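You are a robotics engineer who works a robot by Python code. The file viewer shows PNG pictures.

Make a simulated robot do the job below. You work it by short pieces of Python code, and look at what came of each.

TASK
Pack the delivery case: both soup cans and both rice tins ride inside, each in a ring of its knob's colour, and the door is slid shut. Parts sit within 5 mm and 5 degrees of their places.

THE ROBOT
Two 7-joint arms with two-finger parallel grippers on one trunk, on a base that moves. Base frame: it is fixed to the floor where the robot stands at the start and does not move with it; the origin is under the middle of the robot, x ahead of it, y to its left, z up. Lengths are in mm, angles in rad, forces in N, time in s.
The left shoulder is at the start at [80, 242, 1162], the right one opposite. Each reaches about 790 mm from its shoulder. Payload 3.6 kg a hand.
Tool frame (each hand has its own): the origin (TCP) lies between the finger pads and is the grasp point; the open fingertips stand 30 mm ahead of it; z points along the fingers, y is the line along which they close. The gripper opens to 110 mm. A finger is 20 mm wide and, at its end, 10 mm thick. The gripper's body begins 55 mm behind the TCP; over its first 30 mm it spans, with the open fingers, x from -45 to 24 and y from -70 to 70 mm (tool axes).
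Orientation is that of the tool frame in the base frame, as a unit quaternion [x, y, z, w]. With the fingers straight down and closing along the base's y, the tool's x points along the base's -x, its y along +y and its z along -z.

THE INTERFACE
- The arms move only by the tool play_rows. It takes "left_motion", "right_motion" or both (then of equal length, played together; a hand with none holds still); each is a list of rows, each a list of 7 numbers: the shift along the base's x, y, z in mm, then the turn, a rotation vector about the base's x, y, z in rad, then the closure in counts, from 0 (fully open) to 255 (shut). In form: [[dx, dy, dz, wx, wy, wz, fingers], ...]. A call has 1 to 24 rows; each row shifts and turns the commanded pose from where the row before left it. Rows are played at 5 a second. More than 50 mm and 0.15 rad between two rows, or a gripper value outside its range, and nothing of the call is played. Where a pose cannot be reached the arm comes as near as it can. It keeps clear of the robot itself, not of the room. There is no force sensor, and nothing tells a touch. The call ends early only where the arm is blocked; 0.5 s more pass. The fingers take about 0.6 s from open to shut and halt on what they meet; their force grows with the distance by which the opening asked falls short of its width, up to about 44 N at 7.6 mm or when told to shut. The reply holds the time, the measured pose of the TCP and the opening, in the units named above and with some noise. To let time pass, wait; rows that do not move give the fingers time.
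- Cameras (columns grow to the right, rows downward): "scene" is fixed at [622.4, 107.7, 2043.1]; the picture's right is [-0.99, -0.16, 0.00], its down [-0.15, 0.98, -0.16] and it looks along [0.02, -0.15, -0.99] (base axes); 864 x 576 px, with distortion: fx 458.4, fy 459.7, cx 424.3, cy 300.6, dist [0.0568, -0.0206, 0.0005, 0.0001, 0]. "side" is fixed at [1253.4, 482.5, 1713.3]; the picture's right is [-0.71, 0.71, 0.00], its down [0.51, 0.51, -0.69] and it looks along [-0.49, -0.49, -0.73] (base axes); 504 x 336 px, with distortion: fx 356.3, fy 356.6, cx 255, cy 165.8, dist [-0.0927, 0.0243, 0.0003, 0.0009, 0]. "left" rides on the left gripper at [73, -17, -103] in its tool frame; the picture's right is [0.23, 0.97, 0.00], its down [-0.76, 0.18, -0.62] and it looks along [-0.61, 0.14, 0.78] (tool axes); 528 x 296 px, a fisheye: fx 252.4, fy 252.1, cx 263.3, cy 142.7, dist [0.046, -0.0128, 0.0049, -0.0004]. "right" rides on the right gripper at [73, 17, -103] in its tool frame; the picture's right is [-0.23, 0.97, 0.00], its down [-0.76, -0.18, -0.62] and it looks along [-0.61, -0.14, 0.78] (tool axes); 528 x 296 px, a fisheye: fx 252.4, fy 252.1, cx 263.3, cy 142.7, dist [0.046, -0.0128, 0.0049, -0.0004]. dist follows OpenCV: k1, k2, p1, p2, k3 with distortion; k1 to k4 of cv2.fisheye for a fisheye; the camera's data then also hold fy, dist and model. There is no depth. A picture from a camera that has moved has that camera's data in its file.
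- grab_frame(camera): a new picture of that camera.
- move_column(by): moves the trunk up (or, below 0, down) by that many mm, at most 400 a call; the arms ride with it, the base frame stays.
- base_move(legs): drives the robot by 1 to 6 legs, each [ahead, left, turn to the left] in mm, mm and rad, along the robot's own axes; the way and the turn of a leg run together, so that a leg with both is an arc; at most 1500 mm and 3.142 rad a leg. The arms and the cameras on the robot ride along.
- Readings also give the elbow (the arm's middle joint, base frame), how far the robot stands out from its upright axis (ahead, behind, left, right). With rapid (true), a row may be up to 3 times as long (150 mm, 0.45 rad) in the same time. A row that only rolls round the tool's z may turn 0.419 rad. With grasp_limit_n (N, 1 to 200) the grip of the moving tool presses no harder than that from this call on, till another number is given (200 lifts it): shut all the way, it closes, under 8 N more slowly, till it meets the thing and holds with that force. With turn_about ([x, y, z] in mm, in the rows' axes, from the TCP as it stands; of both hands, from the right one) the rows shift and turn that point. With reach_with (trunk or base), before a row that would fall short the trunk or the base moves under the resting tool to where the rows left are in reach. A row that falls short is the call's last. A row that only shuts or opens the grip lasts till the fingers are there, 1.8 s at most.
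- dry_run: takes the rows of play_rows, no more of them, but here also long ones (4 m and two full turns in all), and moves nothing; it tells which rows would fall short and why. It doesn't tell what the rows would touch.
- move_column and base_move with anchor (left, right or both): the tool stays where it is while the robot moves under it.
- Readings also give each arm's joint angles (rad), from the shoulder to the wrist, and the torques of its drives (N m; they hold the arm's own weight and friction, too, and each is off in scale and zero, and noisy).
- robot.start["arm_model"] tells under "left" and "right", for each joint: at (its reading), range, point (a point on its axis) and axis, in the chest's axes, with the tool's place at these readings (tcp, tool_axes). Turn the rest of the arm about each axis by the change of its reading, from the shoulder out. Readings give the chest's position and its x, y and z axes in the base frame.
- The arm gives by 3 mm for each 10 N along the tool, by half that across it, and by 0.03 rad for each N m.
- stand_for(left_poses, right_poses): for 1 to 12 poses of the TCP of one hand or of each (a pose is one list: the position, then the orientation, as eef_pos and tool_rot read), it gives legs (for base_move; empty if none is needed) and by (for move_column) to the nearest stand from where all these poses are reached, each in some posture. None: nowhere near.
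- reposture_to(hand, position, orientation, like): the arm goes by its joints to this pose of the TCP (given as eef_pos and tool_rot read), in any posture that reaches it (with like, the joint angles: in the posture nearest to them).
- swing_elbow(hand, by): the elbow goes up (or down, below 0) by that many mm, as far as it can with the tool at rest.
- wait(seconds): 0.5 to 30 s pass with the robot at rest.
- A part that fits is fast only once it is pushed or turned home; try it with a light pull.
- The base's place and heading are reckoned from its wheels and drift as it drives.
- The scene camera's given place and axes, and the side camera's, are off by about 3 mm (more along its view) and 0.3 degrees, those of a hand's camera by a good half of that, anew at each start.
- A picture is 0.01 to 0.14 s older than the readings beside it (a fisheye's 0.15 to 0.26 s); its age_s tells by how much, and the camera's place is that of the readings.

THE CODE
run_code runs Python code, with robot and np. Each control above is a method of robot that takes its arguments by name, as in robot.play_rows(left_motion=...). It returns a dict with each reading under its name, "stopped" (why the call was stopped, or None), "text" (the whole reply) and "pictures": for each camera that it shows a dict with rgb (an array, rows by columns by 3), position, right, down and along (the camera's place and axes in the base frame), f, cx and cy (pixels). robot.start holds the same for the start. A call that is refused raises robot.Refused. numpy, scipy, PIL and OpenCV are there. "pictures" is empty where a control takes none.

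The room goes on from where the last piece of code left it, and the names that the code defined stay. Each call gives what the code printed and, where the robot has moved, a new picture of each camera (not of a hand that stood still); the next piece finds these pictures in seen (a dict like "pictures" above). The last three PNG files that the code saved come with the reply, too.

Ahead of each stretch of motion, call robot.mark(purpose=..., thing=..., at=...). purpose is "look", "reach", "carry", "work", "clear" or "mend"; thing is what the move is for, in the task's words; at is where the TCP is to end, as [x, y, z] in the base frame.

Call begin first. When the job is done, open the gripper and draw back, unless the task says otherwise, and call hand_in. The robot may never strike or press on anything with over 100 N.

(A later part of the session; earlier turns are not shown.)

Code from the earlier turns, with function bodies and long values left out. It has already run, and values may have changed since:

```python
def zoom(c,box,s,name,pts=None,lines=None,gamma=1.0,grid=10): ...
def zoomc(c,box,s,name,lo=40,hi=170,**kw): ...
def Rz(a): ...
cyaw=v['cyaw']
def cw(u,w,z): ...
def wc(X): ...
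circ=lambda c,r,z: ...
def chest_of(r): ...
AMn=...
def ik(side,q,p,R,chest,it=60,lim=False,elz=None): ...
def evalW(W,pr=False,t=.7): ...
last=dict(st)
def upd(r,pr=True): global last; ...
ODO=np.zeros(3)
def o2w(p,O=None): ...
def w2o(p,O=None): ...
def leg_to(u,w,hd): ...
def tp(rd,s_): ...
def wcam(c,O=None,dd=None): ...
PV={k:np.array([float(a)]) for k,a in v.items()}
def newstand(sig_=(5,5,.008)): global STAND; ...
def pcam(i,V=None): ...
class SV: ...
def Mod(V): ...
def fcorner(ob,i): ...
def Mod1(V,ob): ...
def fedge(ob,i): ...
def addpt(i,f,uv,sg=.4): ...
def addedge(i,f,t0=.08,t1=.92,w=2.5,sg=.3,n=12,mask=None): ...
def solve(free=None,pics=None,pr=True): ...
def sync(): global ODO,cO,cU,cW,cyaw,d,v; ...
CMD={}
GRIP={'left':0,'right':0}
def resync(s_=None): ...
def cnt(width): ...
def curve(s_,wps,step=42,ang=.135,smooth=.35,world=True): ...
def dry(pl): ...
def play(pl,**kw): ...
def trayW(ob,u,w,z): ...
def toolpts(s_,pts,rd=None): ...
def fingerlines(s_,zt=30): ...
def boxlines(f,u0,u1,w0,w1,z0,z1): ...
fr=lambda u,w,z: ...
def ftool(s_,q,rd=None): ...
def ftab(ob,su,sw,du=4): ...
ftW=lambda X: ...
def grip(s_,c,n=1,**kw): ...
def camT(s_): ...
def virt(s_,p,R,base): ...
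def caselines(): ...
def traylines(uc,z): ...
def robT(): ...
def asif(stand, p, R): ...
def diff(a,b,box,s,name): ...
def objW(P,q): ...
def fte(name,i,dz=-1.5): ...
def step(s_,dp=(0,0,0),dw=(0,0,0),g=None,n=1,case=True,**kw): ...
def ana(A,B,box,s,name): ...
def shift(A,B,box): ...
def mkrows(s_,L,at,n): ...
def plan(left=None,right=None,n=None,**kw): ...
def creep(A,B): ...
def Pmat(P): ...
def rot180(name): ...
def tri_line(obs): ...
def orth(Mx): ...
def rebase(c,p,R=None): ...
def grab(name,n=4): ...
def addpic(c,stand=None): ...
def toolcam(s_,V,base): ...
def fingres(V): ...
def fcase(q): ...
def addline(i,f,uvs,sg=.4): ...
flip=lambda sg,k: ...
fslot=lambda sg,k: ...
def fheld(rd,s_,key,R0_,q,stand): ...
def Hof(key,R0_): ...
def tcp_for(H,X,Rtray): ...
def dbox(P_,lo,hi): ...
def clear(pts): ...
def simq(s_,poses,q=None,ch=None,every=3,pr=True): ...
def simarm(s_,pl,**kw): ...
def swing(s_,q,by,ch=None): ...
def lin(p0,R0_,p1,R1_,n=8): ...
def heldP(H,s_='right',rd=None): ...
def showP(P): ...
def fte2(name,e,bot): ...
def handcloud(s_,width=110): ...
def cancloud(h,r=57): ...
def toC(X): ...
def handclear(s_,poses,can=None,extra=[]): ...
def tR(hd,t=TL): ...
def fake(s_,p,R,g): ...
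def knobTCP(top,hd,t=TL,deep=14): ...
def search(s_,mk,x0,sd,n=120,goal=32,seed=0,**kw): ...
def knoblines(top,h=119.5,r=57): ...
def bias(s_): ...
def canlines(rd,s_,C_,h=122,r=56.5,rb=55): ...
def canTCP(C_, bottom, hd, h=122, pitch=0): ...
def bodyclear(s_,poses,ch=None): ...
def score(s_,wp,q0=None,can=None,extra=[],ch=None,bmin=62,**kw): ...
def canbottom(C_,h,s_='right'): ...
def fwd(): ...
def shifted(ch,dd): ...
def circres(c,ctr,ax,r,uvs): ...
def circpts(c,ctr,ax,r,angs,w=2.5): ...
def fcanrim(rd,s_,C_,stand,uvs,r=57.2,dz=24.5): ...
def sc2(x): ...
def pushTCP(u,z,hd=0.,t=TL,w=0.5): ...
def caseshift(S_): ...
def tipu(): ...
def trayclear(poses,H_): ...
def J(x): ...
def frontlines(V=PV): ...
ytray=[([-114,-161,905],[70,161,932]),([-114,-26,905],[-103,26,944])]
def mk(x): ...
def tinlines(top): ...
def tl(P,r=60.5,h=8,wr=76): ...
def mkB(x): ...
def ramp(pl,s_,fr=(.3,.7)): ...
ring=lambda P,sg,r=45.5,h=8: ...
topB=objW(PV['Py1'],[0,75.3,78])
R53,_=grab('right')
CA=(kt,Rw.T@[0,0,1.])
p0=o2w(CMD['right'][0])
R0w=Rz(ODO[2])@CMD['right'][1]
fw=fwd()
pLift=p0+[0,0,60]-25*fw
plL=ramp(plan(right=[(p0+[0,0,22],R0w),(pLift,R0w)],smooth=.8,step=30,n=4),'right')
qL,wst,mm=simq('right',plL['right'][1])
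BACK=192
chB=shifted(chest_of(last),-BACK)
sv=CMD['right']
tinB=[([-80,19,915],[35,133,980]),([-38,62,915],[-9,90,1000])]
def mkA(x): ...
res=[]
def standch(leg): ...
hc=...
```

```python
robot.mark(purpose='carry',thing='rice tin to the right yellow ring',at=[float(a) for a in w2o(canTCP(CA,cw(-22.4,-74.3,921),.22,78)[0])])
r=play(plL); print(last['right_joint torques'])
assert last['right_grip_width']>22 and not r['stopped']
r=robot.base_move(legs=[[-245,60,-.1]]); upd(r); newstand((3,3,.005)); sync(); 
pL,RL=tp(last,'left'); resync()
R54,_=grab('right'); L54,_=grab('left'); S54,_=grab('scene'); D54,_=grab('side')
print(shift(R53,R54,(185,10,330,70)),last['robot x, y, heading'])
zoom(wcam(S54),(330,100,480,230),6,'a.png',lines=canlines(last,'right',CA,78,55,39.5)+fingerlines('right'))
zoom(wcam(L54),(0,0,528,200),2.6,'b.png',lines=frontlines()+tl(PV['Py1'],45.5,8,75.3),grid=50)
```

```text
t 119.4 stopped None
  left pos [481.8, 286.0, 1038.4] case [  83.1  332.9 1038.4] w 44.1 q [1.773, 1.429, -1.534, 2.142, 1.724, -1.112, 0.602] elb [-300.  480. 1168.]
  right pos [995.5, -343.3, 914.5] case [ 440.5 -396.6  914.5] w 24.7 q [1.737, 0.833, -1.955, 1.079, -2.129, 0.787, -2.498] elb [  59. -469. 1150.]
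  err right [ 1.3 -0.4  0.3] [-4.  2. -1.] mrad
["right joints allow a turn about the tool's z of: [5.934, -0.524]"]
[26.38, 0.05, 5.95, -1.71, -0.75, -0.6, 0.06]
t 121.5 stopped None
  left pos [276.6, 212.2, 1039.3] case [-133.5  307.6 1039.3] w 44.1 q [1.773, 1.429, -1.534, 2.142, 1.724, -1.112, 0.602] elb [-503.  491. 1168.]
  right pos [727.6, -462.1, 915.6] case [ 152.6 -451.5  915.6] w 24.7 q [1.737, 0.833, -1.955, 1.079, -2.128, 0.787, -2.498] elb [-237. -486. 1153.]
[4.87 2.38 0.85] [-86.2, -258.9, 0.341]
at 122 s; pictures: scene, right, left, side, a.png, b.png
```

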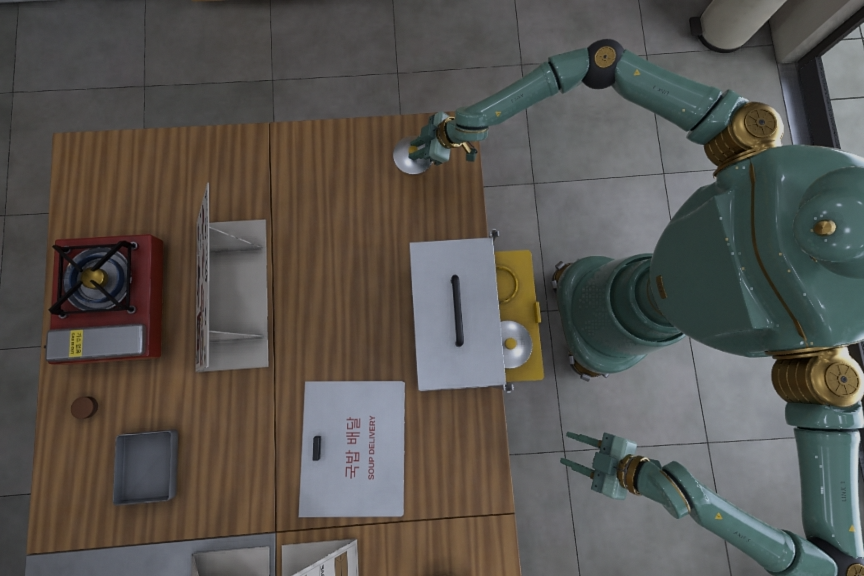

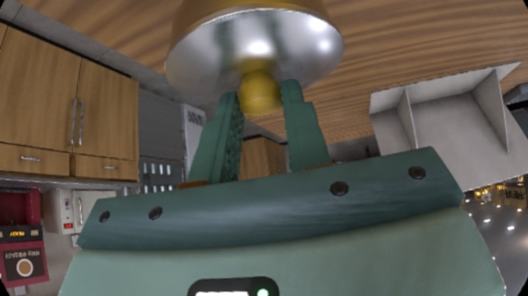

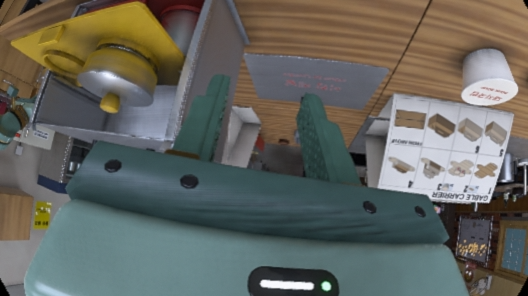

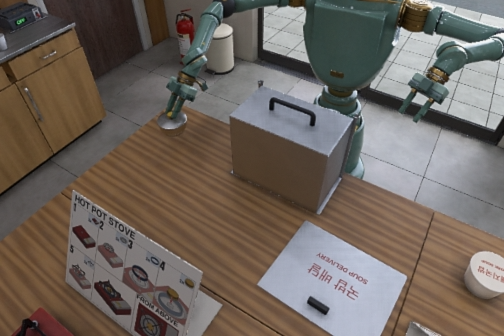

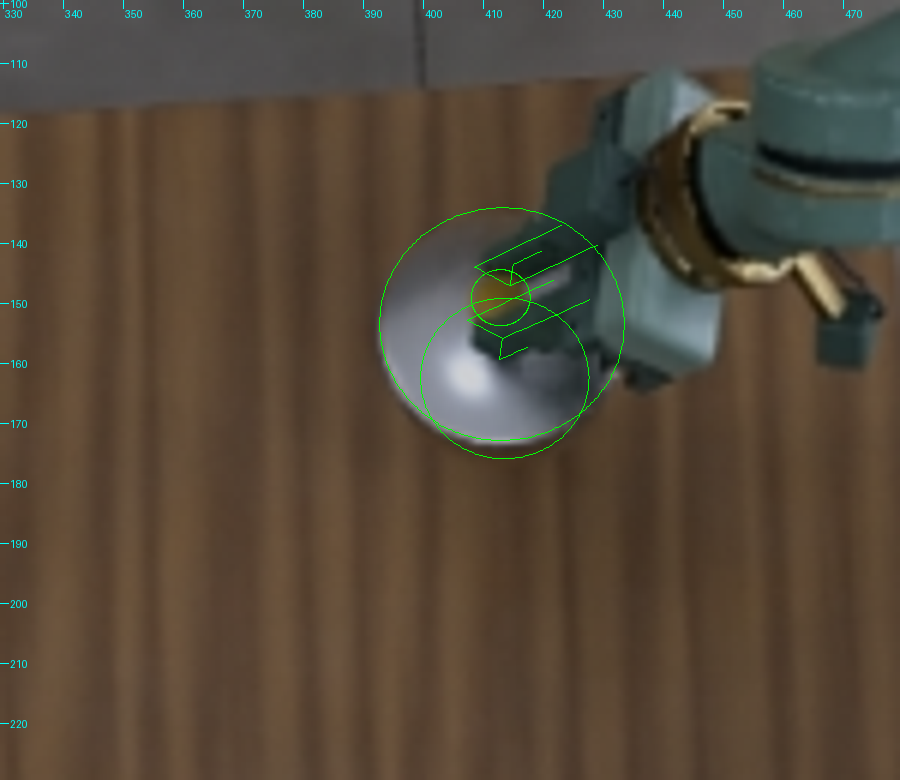

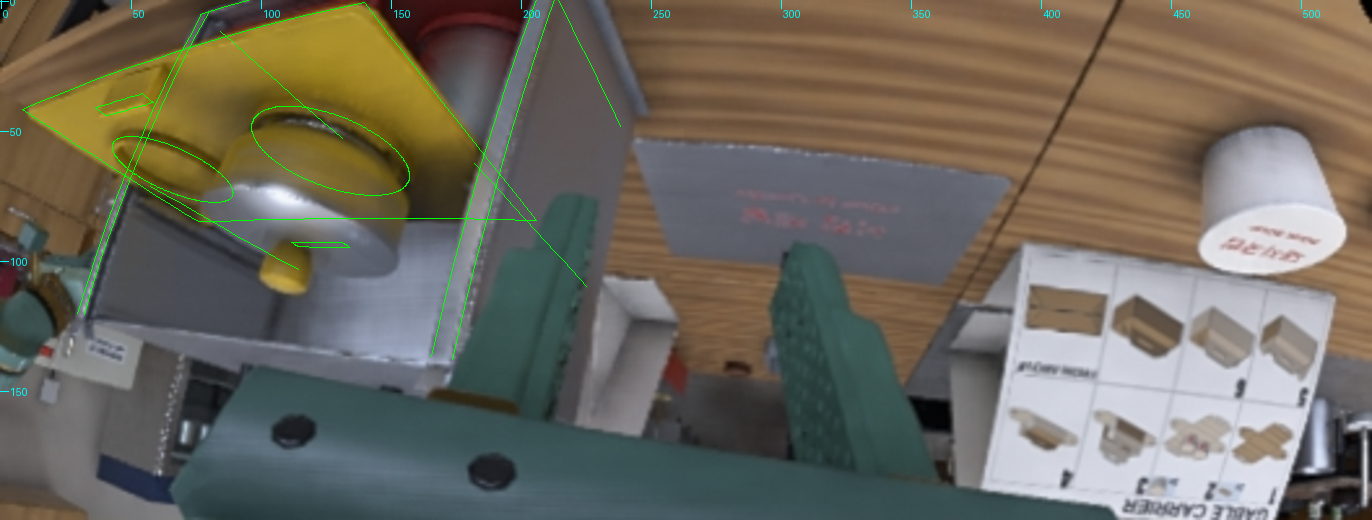

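```python
x=[-48,-278,928,.15,-102,-160,966,.27,.22]
pl=plan(right=mkA(x),smooth=.8,step=37); hc=handclear('right',pl['right'][1],can=(CA[0],78),extra=ytray+tinB); print(hc)
q,wst,mm=simq('right',pl['right'][1],pr=False); print(wst,mm,bodyclear('right',pl['right'][1]).min(),dry(pl))
assert hc[:,:-1].min()>=11 and mm>.08
r=play(pl)
print('bottom',wc(canbottom(CA,78,'right')).round(1),last['right_joint torques'])
R55,_=grab('right'); S55,_=grab('scene'); L55,_=grab('left')
zoomc(wcam(R55),(90,0,528,200),2.8,'a.png',lo=0,hi=160,lines=canlines(last,'right',CA,78,55,39.5)+[ring(PV['Py1'],1),ring(PV['Py1'],-1)]+fingerlines('right')+frontlines()+tinlines(topB))
zoom(wcam(S55),(478,240,548,320),12,'c.png',lines=canlines(last,'right',CA,78,55,39.5)[:2])
```

```text
[[180. 168. 149. 131. 114.  95.  76.  69.  81.  70.  57.  62.  67.  63.  53.  33.  17.  12.]
 [214. 201. 182. 160. 138. 114.  89.  67.  48.  31.  15.  19.  26.  25.  11.  13.  12.   7.]]
154.0 0.1404749422984386 147.0 18 rows: every row is in reach
t 126.1 stopped None
  left pos [276.7, 213.7, 1038.4] case [-133.   309.1 1038.4] w 44.1 q [1.772, 1.428, -1.534, 2.142, 1.723, -1.11, 0.602] elb [-503.  491. 1168.]
  right pos [456.5, -139.2, 1034.1] case [ -38.1  -75.4 1034.1] w 24.7 q [2.033, 0.459, -1.857, 1.951, -2.519, 1.461, -2.026] elb [-194. -384. 1243.]
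  err right [-0.   1.9  0.4] [ 1.  4. -3.] mrad
["right joints allow a turn about the tool's z of: [5.411, -1.571]"]
bottom [-24.9 -72.3 939.4] [23.42, -0.24, 7.14, -1.66, -1.33, -0.24, 0.04]
at 126 s; pictures: scene, right, side, a.png, c.png
```

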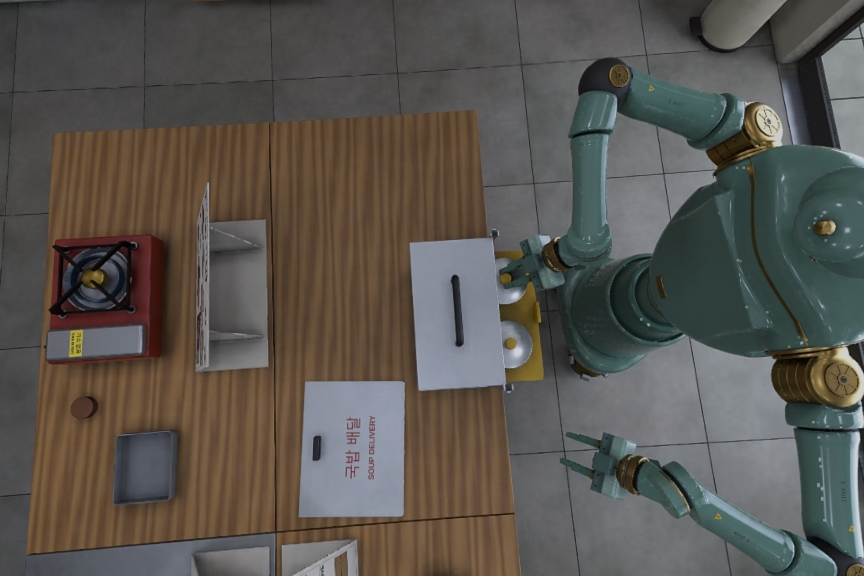

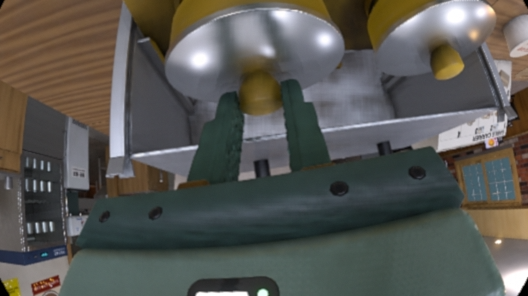

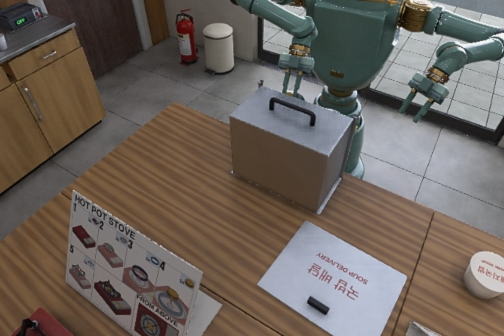

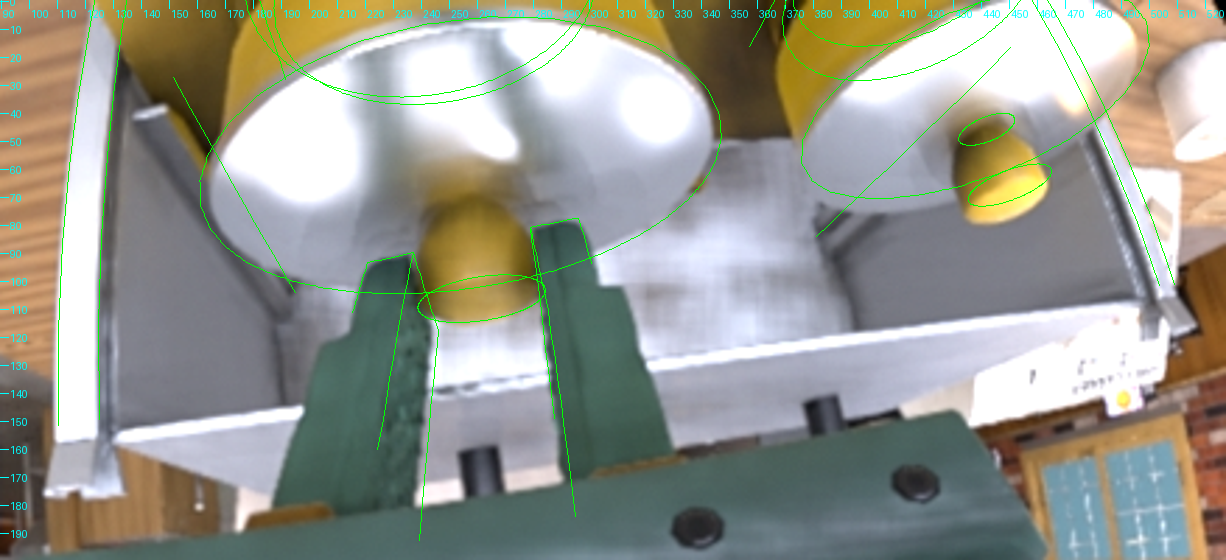

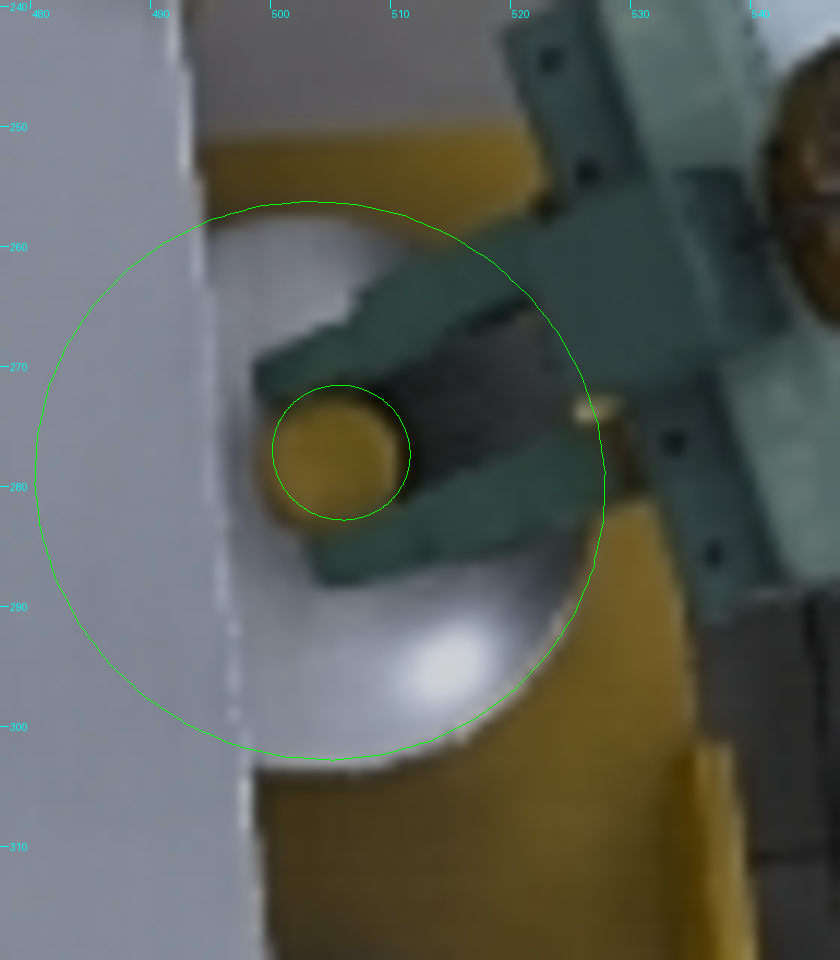

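```python
r=step('right',(0.7,-4.2,-5.5),n=2)
print('bottom',wc(canbottom(CA,78,'right')).round(1))
S56,_=grab('scene'); L56,_=grab('left')
tgt=lambda z:[circ(objW(PV['Py1'],[0,-75.3,0]),55,z+78-24),circ(objW(PV['Py1'],[0,-75.3,0]),13,z+78)]
zoom(wcam(S56),(478,240,548,320),12,'c.png',lines=tgt(931))
zoomc(wcam(L56),(0,10,130,120),8,'a.png',lo=0,hi=200)
```

```text
t 126.9 stopped None
  left pos [276.8, 213.7, 1038.4] case [-132.9  309.1 1038.4] w 44.1 q [1.772, 1.428, -1.534, 2.142, 1.723, -1.11, 0.602] elb [-503.  491. 1168.]
  right pos [457.4, -144.2, 1026.7] case [ -38.3  -80.5 1026.7] w 24.7 q [2.025, 0.475, -1.866, 1.962, -2.532, 1.452, -2.021] elb [-195. -385. 1236.]
  err right [-0.7  0.8 -1.5] [-1.  3. -3.] mrad
["right joints allow a turn about the tool's z of: [5.411, -1.571]"]
  tq [22.98, -0.02, 7.16, -1.78, -1.22, -0.27, -0.01]
bottom [-25.2 -77.6 932. ]
at 127 s; pictures: scene, right, side, c.png, a.png
```

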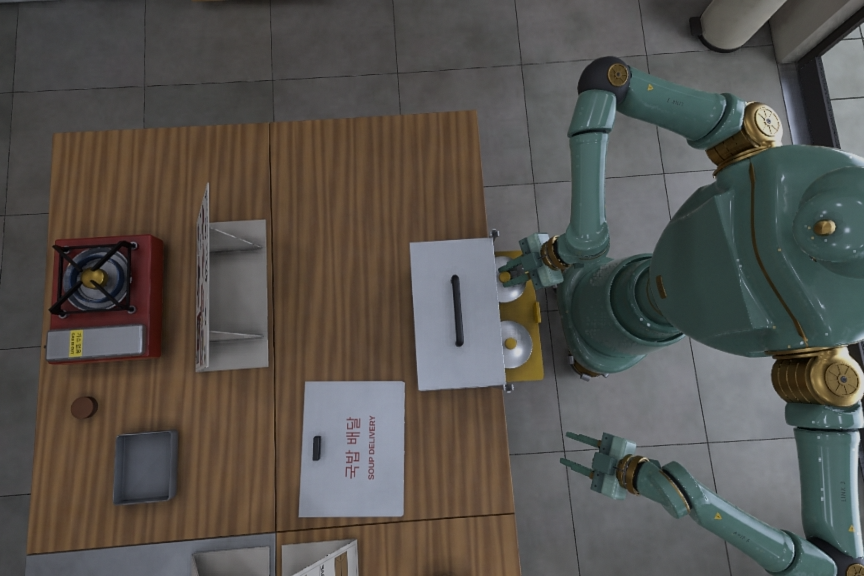

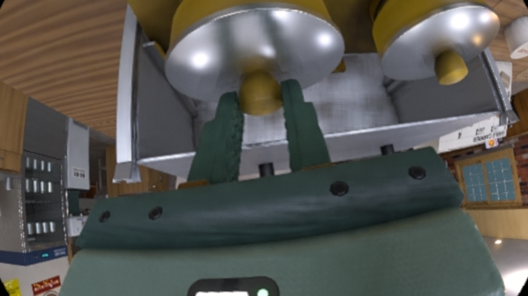

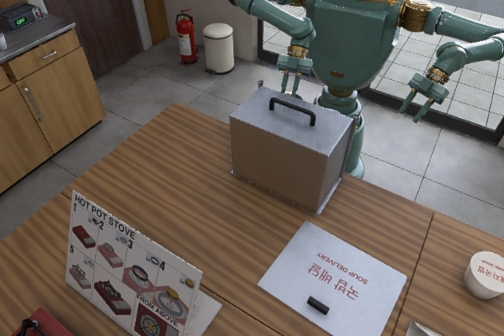

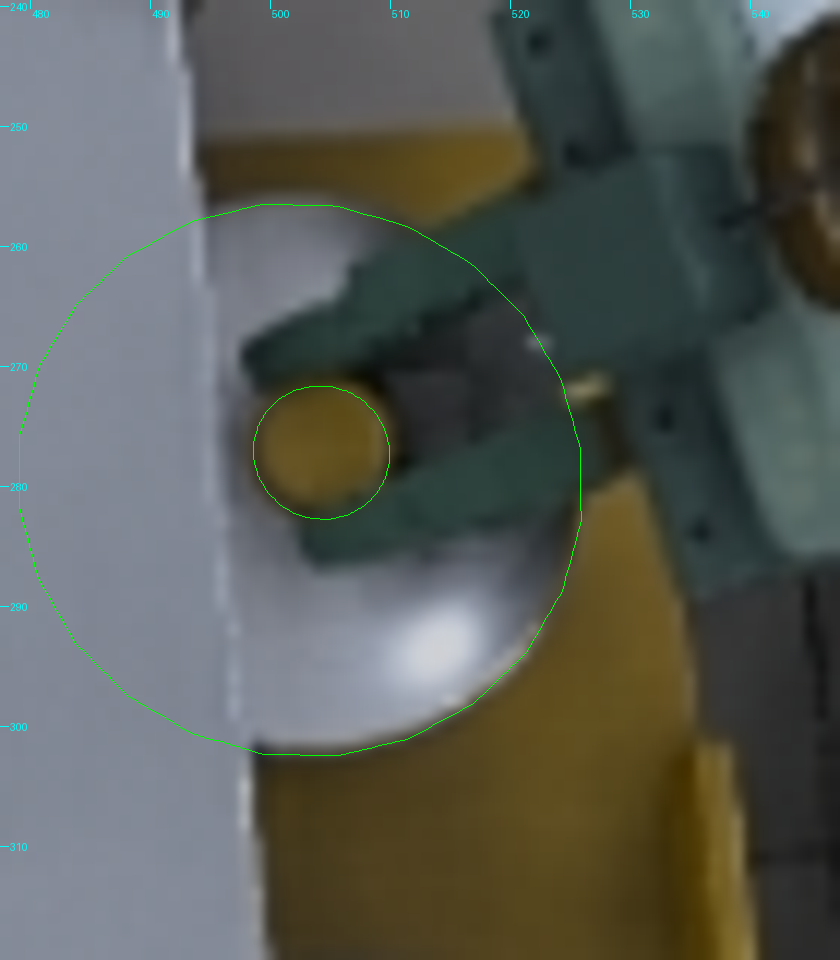

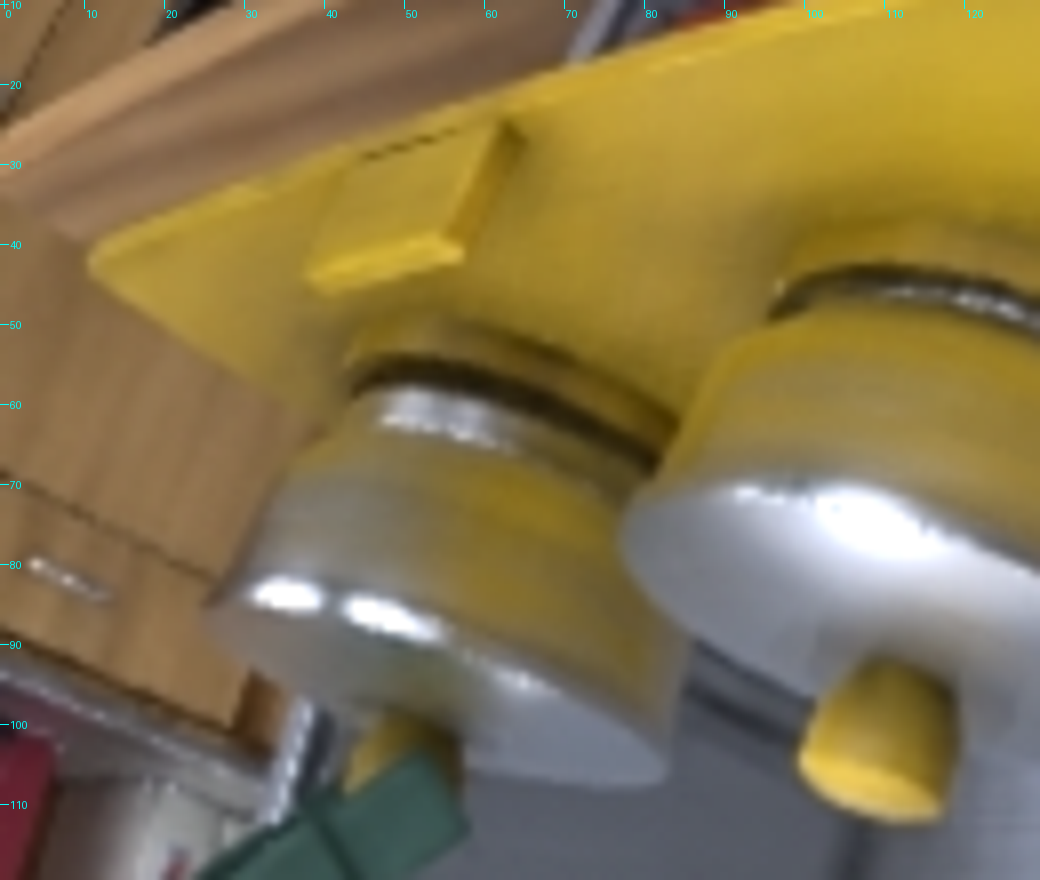

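```python
r=step('right',(0,1.0,-3),n=1) if False else None
Rc=Rz(cyaw-ODO[2]); rows=[];poses=[];p,R=CMD['right']
for dp in([0,1.0,-3],[0,0.2,-5],[0,0,-4.5]):
    a=Rc@np.array(dp,float); rows.append([*map(float,a),0,0,0,255]); p=p+a; poses.append((p,R,255))
r=play({'right':(rows,poses)})
print('bottom',wc(canbottom(CA,78,'right')).round(1),last['right_joint torques'])
S57,_=grab('scene'); L57,_=grab('left'); R57,_=grab('right')
zoom(wcam(S57),(478,240,548,320),12,'c.png',lines=tgt(921))
zoomc(wcam(L57),(0,10,130,120),8,'a.png',lo=0,hi=200)
```

```text
t 127.7 stopped None
  left pos [275.1, 212.7, 1039.0] case [-134.8  308.5 1039. ] w 44.1 q [1.772, 1.428, -1.536, 2.142, 1.723, -1.11, 0.602] elb [-503.  491. 1168.]
  right pos [456.1, -142.6, 1018.2] case [ -39.3  -78.7 1018.2] w 24.9 q [2.007, 0.466, -1.88, 1.965, -2.566, 1.449, -1.995] elb [-196. -384. 1233.]
  err right [-1.8  1.3  2.5] [ 0. -7. -6.] mrad
["right joints allow a turn about the tool's z of: [5.236, -1.571]"]
bottom [-25.  -75.9 923.6] [18.81, -0.62, 5.34, -1.19, -0.47, -0.13, 0.09]
at 128 s; pictures: scene, right, side, c.png, a.png
```

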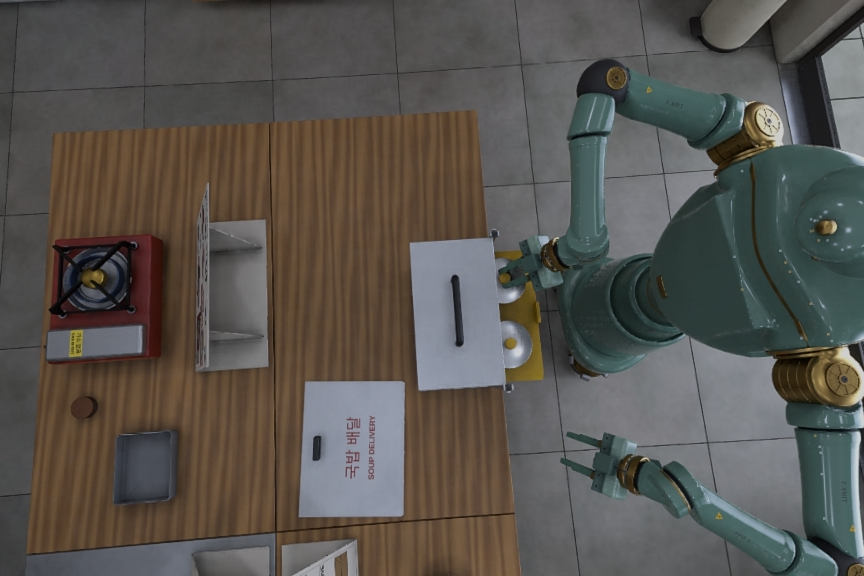

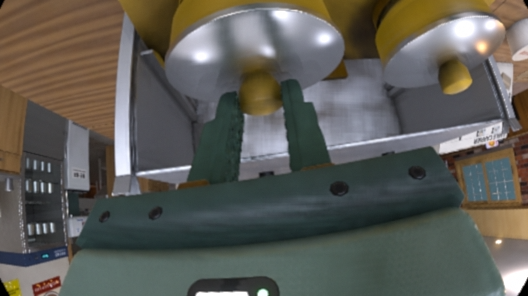

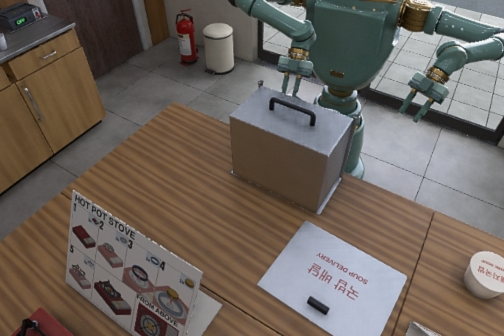

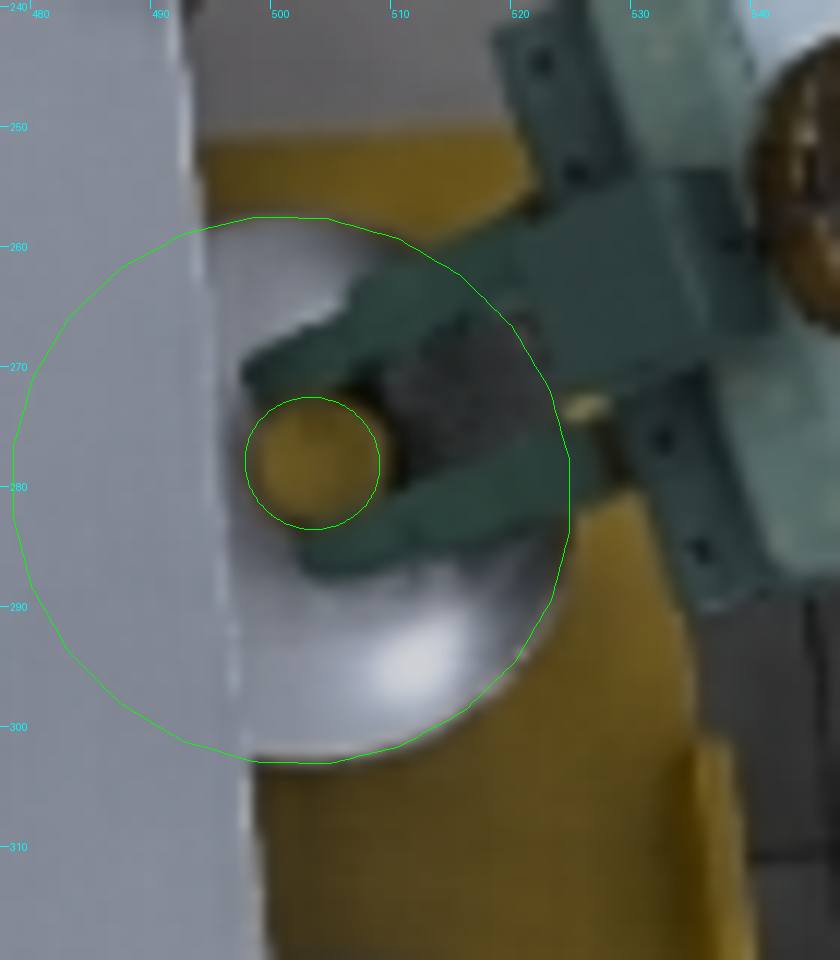

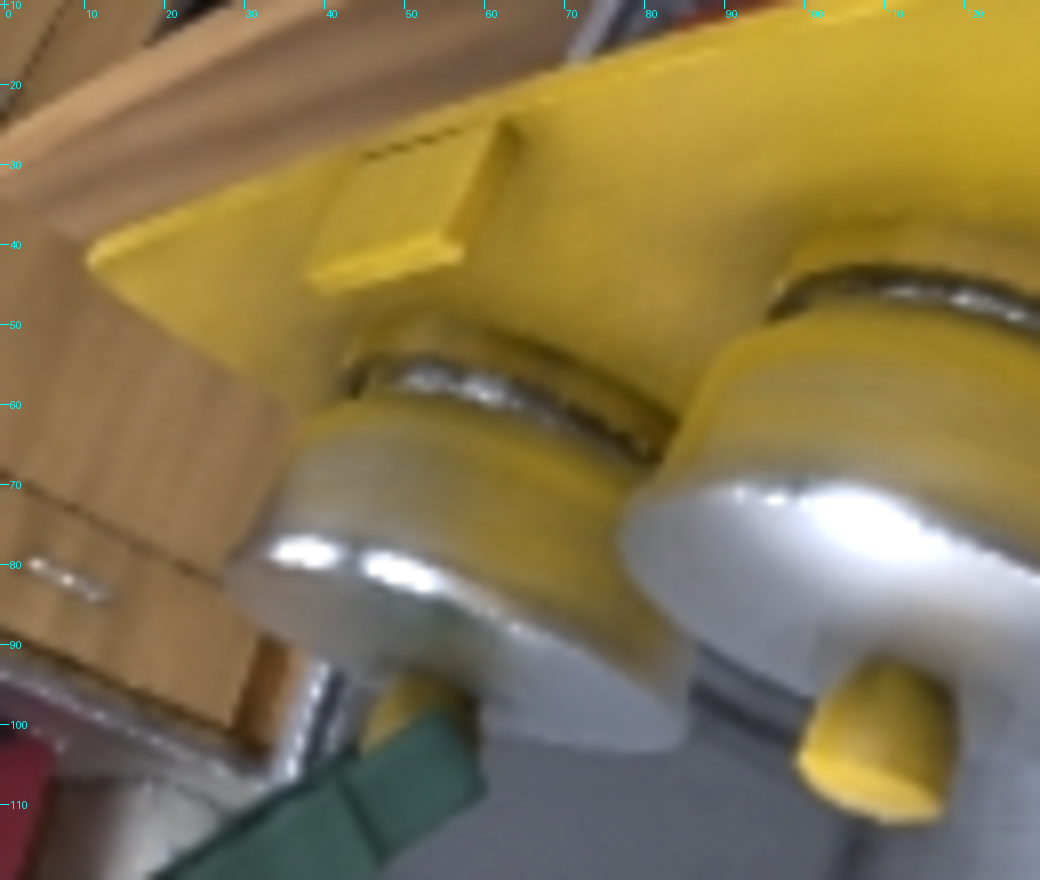

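```python
pc=o2w(CMD['right'][0]); Rc_=Rz(ODO[2])@CMD['right'][1]
tinA=[([-80,-131,915],[35,-17,980]),([-38,-88,915],[-9,-60,1000])]
sv=GRIP['right']; GRIP['right']=cnt(44)
for hd,t in((.15,.7),(.15,.8),(.22,.75)):
    pP,RP=pushTCP(-124,932.5,hd,t,-1)
    wp=[(pc+Rz(cyaw+.22)@[-28,0,24],Rc_,cnt(44)),(pushTCP(-135,985,hd,t,-35)[0],RP,220),(pushTCP(-138,945,hd,t,-3)[0],RP,255),(pP,RP,255)]
    pl=plan(right=wp,smooth=.9,step=38); hc=handclear('right',pl['right'][1],extra=ytray+tinB+tinA[:1]); print(hc); q,wst,mm=simq('right',pl['right'][1],pr=False); print(q,wst,mm,bodyclear('right',pl['right'][1]).min())
    pz=[(w2o(a),Rz(-ODO[2])@b,255) for a,b in (pushTCP(u_,934,hd,t,-1) for u_ in(-90,-60,-30,0,12))]
    print(simq('right',pz,q=q,pr=False),handclear('right',pz))
GRIP['right']=sv
```

```text
[[18. 25. 17. 28. 43. 26. 17.  9.]]
[ 1.92  0.1  -1.97  2.06 -2.78  1.73 -1.6 ] 161.0 0.08567260190049186 99.0
(array([ 1.84,  0.18, -1.92,  1.63, -2.63,  1.41, -1.9 ]), np.float64(102.0), np.float64(0.11513223618798474)) [[114.  84.  54.  24.  12.]]
[[18. 25. 16. 28. 41. 26. 17.  9.]]
[ 1.98  0.04 -2.06  2.09 -2.86  1.75 -1.47] 161.0 0.0 84.0
(array([ 1.89,  0.15, -2.02,  1.68, -2.73,  1.39, -1.73]), np.float64(110.0), np.float64(0.024332554206992096)) [[123.  93.  63.  33.  21.]]
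[[18. 25. 16. 28. 42. 25. 16.  8.]]
[ 1.92  0.12 -2.    2.11 -2.86  1.71 -1.6 ] 161.0 0.0 92.0
(array([ 1.84,  0.21, -1.94,  1.68, -2.7 ,  1.36, -1.88]), np.float64(104.0), np.float64(0.033632227465691056)) [[116.  86.  56.  26.  15.]]
at 128 s; pictures: none, as the robot has not moved
```

```python
hdP,tP=.08,.68
sv=GRIP['right']; GRIP['right']=cnt(44)
pP,RP=pushTCP(-124,932.5,hdP,tP,-1)
wp=[(pc+Rz(cyaw+.22)@[-28,0,24],Rc_,cnt(44)),(pushTCP(-135,985,hdP,tP,-35)[0],RP,220),(pushTCP(-138,945,hdP,tP,-3)[0],RP,255),(pP,RP,255)]
pl=plan(right=wp,smooth=.9,step=34); hc=handclear('right',pl['right'][1],extra=ytray+tinB+tinA[:1]); print(hc); q,wst,mm=simq('right',pl['right'][1],pr=False); print(q,wst,mm,bodyclear('right',pl['right'][1]).min())
pz=[(w2o(a),Rz(-ODO[2])@b,255) for a,b in (pushTCP(u_,934,hdP,tP,-1) for u_ in(-90,-60,-30,0,12))]
print(simq('right',pz,q=q,pr=False),handclear('right',pz)); print(np.round(pl['right'][0],1))
GRIP['right']=sv
assert mm>.08 and hc.min()>=8
robot.mark(purpose='clear',thing='rice tin in the right yellow ring',at=[float(a) for a in w2o(wp[0][0])])
grip('right',cnt(44),n=1)
robot.mark(purpose='reach',thing="yellow tray's tab",at=[float(a) for a in w2o(pP)])
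r=play(pl); print(tipu(),last['right_joint torques'])
R58,_=grab('right'); L58,_=grab('left'); S58,_=grab('scene')
topA=objW(PV['Py1'],[0,-75.3,78])
zoomc(wcam(R58),(60,0,480,200),3,'a.png',lo=0,hi=200,lines=tl(PV['Py1'],45.5,8,75.3)+fingerlines('right'))
zoomc(wcam(L58),(0,0,130,120),7,'b.png',lo=0,hi=200)
```

```text
[[18. 25. 18. 29. 43. 27. 17.  9.]]
[ 1.93  0.08 -1.95  2.02 -2.73  1.77 -1.58] 161.0 0.12803287991072665 102.0
(array([ 1.84,  0.15, -1.91,  1.59, -2.61,  1.47, -1.89]), np.float64(101.0), np.float64(0.1532541859954506)) [[114.  84.  54.  24.  12.]]
[[-12.5  -6.   11.9   0.   -0.   -0.  153. ]
 [-26.3  -2.6   7.   -0.    0.   -0.  161.6]
 [-30.5   7.5 -10.7  -0.    0.   -0.  181.1]
 [-30.6   7.6 -11.   -0.    0.   -0.  200.6]
 [-27.1   9.4 -13.1  -0.    0.   -0.  220.1]
 [-10.   18.1 -23.9   0.    0.    0.  242.9]
 [  2.1  12.3 -18.6   0.    0.    0.  255. ]
 [  7.5   3.4  -7.8   0.    0.    0.  255. ]]
t 128.4 stopped None
  left pos [276.7, 212.2, 1039.7] case [-133.4  307.6 1039.7] w 44.1 q [1.772, 1.428, -1.534, 2.142, 1.723, -1.11, 0.602] elb [-503.  491. 1168.]
  right pos [456.1, -142.8, 1017.6] case [ -39.3  -78.8 1017.6] w 43.9 q [2.004, 0.464, -1.88, 1.96, -2.559, 1.445, -1.998] elb [-195. -382. 1229.]
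t 130.4 stopped None
  left pos [276.9, 212.2, 1039.7] case [-133.2  307.6 1039.7] w 44.1 q [1.777, 1.429, -1.531, 2.143, 1.73, -1.117, 0.604] elb [-502.  491. 1165.]
  right pos [329.2, -93.9, 948.6] case [-151.8   -2.4  948.6] w 0.0 q [1.995, 0.045, -2.002, 2.037, -2.672, 1.702, -1.499] elb [-185. -255. 1226.]
  err right [-1.4  0.4 -0.9] [ 2. -3. -2.] mrad
["right joints allow a turn about the tool's z of: [4.712, -2.094]"]
[-125.16   -0.29  931.65] [18.43, 1.01, 5.51, -0.9, -0.76, 0.02, 0.06]
at 130 s; pictures: scene, right, side, a.png, b.png
```

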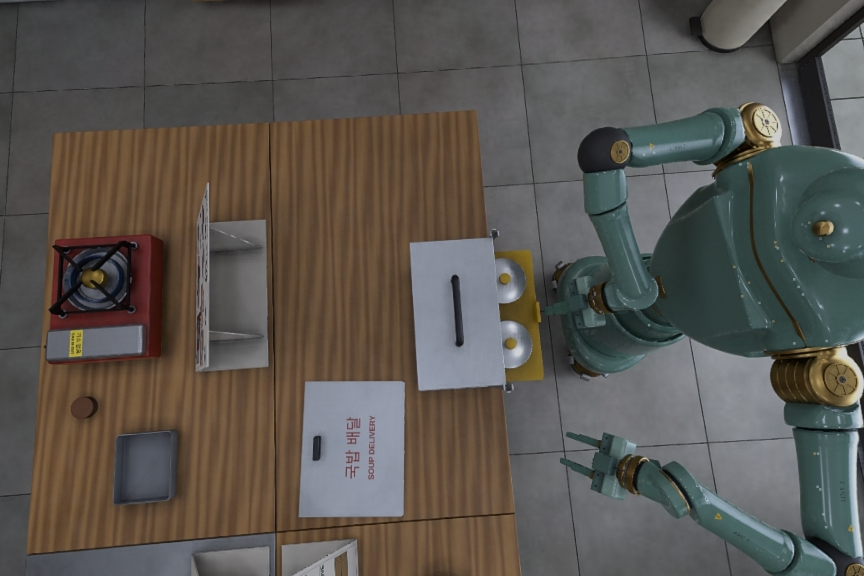

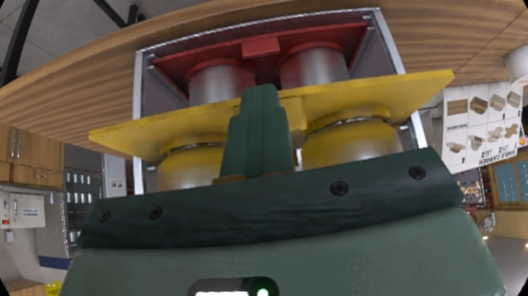

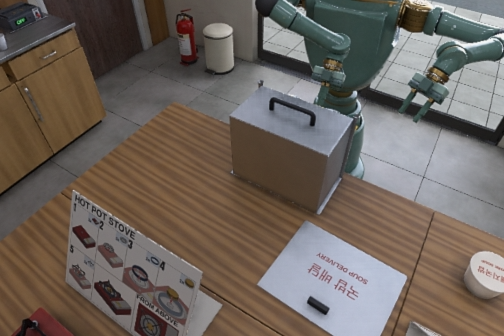

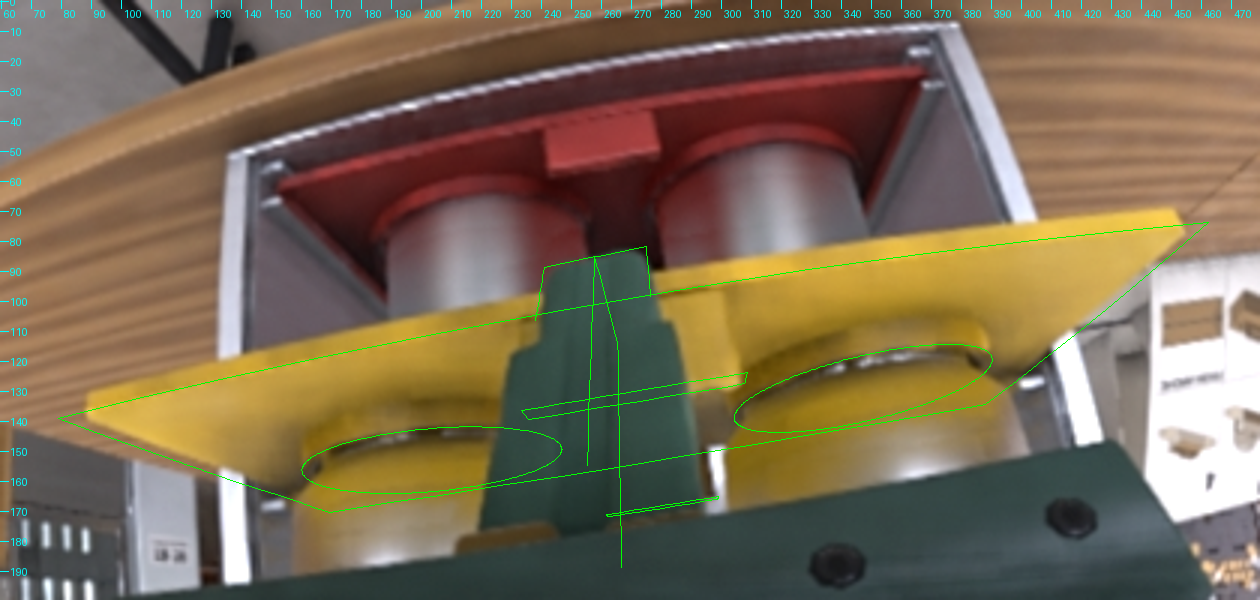

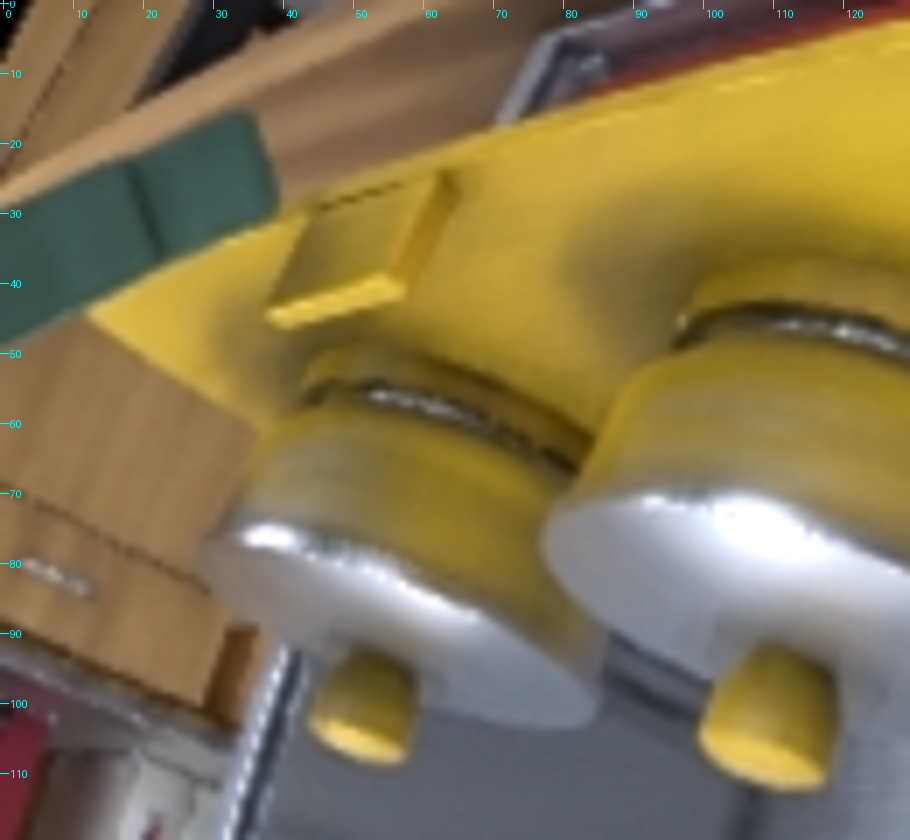

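```python
robot.mark(purpose='work',thing='yellow tray, push it home',at=[float(a) for a in w2o(pushTCP(7,935,hdP,tP,-1)[0])])
def rowsc(s_,dps,g=None):
    g=GRIP[s_] if g is None else g; Rc=Rz(cyaw-ODO[2]); rows=[];poses=[];p,R=CMD[s_]
    for dp in dps:
        a=Rc@np.array(dp,float); rows.append([*map(float,a),0,0,0,float(g)]); p=p+a; poses.append((p,R,g))
    return {s_:(rows,poses)}
tq0=np.array(last['right_joint torques'])
r=play(rowsc('right',[[6,0,0],[7,0,.2],[8,0,.3],[10,0,.4],[10,0,.4]])); e=bias('right'); print(tipu(),last['right_joint torques'])
if np.linalg.norm(e)<6 and not r['stopped']:
    r=play(rowsc('right',[[9,0,.3],[14,0,.5],[16,0,.5],[16,0,.3],[14,0,0],[10,0,0],[6,0,0]])); print(tipu(),last['right_joint torques'])
R59,_=grab('right'); L59,_=grab('left'); S59,_=grab('scene')
zoomc(wcam(R59),(0,0,528,200),2.5,'a.png',lo=0,hi=200,lines=frontlines())
zoomc(wcam(L59),(30,0,210,140),6,'b.png',lo=0,hi=200)
```

```text
t 131.8 stopped None
  left pos [276.7, 212.2, 1039.7] case [-133.4  307.6 1039.7] w 44.1 q [1.777, 1.429, -1.531, 2.143, 1.73, -1.117, 0.604] elb [-502.  491. 1165.]
  right pos [367.1, -85.9, 950.0] case [-113.    -3.2  950. ] w 0.0 q [1.981, 0.093, -2.002, 1.927, -2.627, 1.602, -1.59] elb [-182. -269. 1227.]
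  err right [-3.4 -0.9 -0.8] [1. 3. 0.] mrad
["right joints allow a turn about the tool's z of: [4.712, -2.094]"]
[-86.55  -1.06 932.88] [21.65, 1.55, 5.39, -1.85, -1.44, 0.04, 0.04]
t 133.5 stopped None
  left pos [276.6, 212.3, 1039.7] case [-133.5  307.7 1039.7] w 44.1 q [1.777, 1.429, -1.531, 2.143, 1.73, -1.117, 0.604] elb [-502.  491. 1165.]
  right pos [451.1, -65.7, 953.2] case [-26.7  -2.6 953.2] w 0.0 q [1.934, 0.126, -1.997, 1.649, -2.536, 1.417, -1.778] elb [-179. -276. 1207.]
  err right [-2.2  0.   0.8] [1. 1. 0.] mrad
["right joints allow a turn about the tool's z of: [5.061, -1.571]"]
[ -0.12  -0.47 936.13] [22.94, 1.0, 5.9, -1.81, -1.14, -0.16, 0.02]
at 134 s; pictures: scene, right, side, a.png, b.png
```

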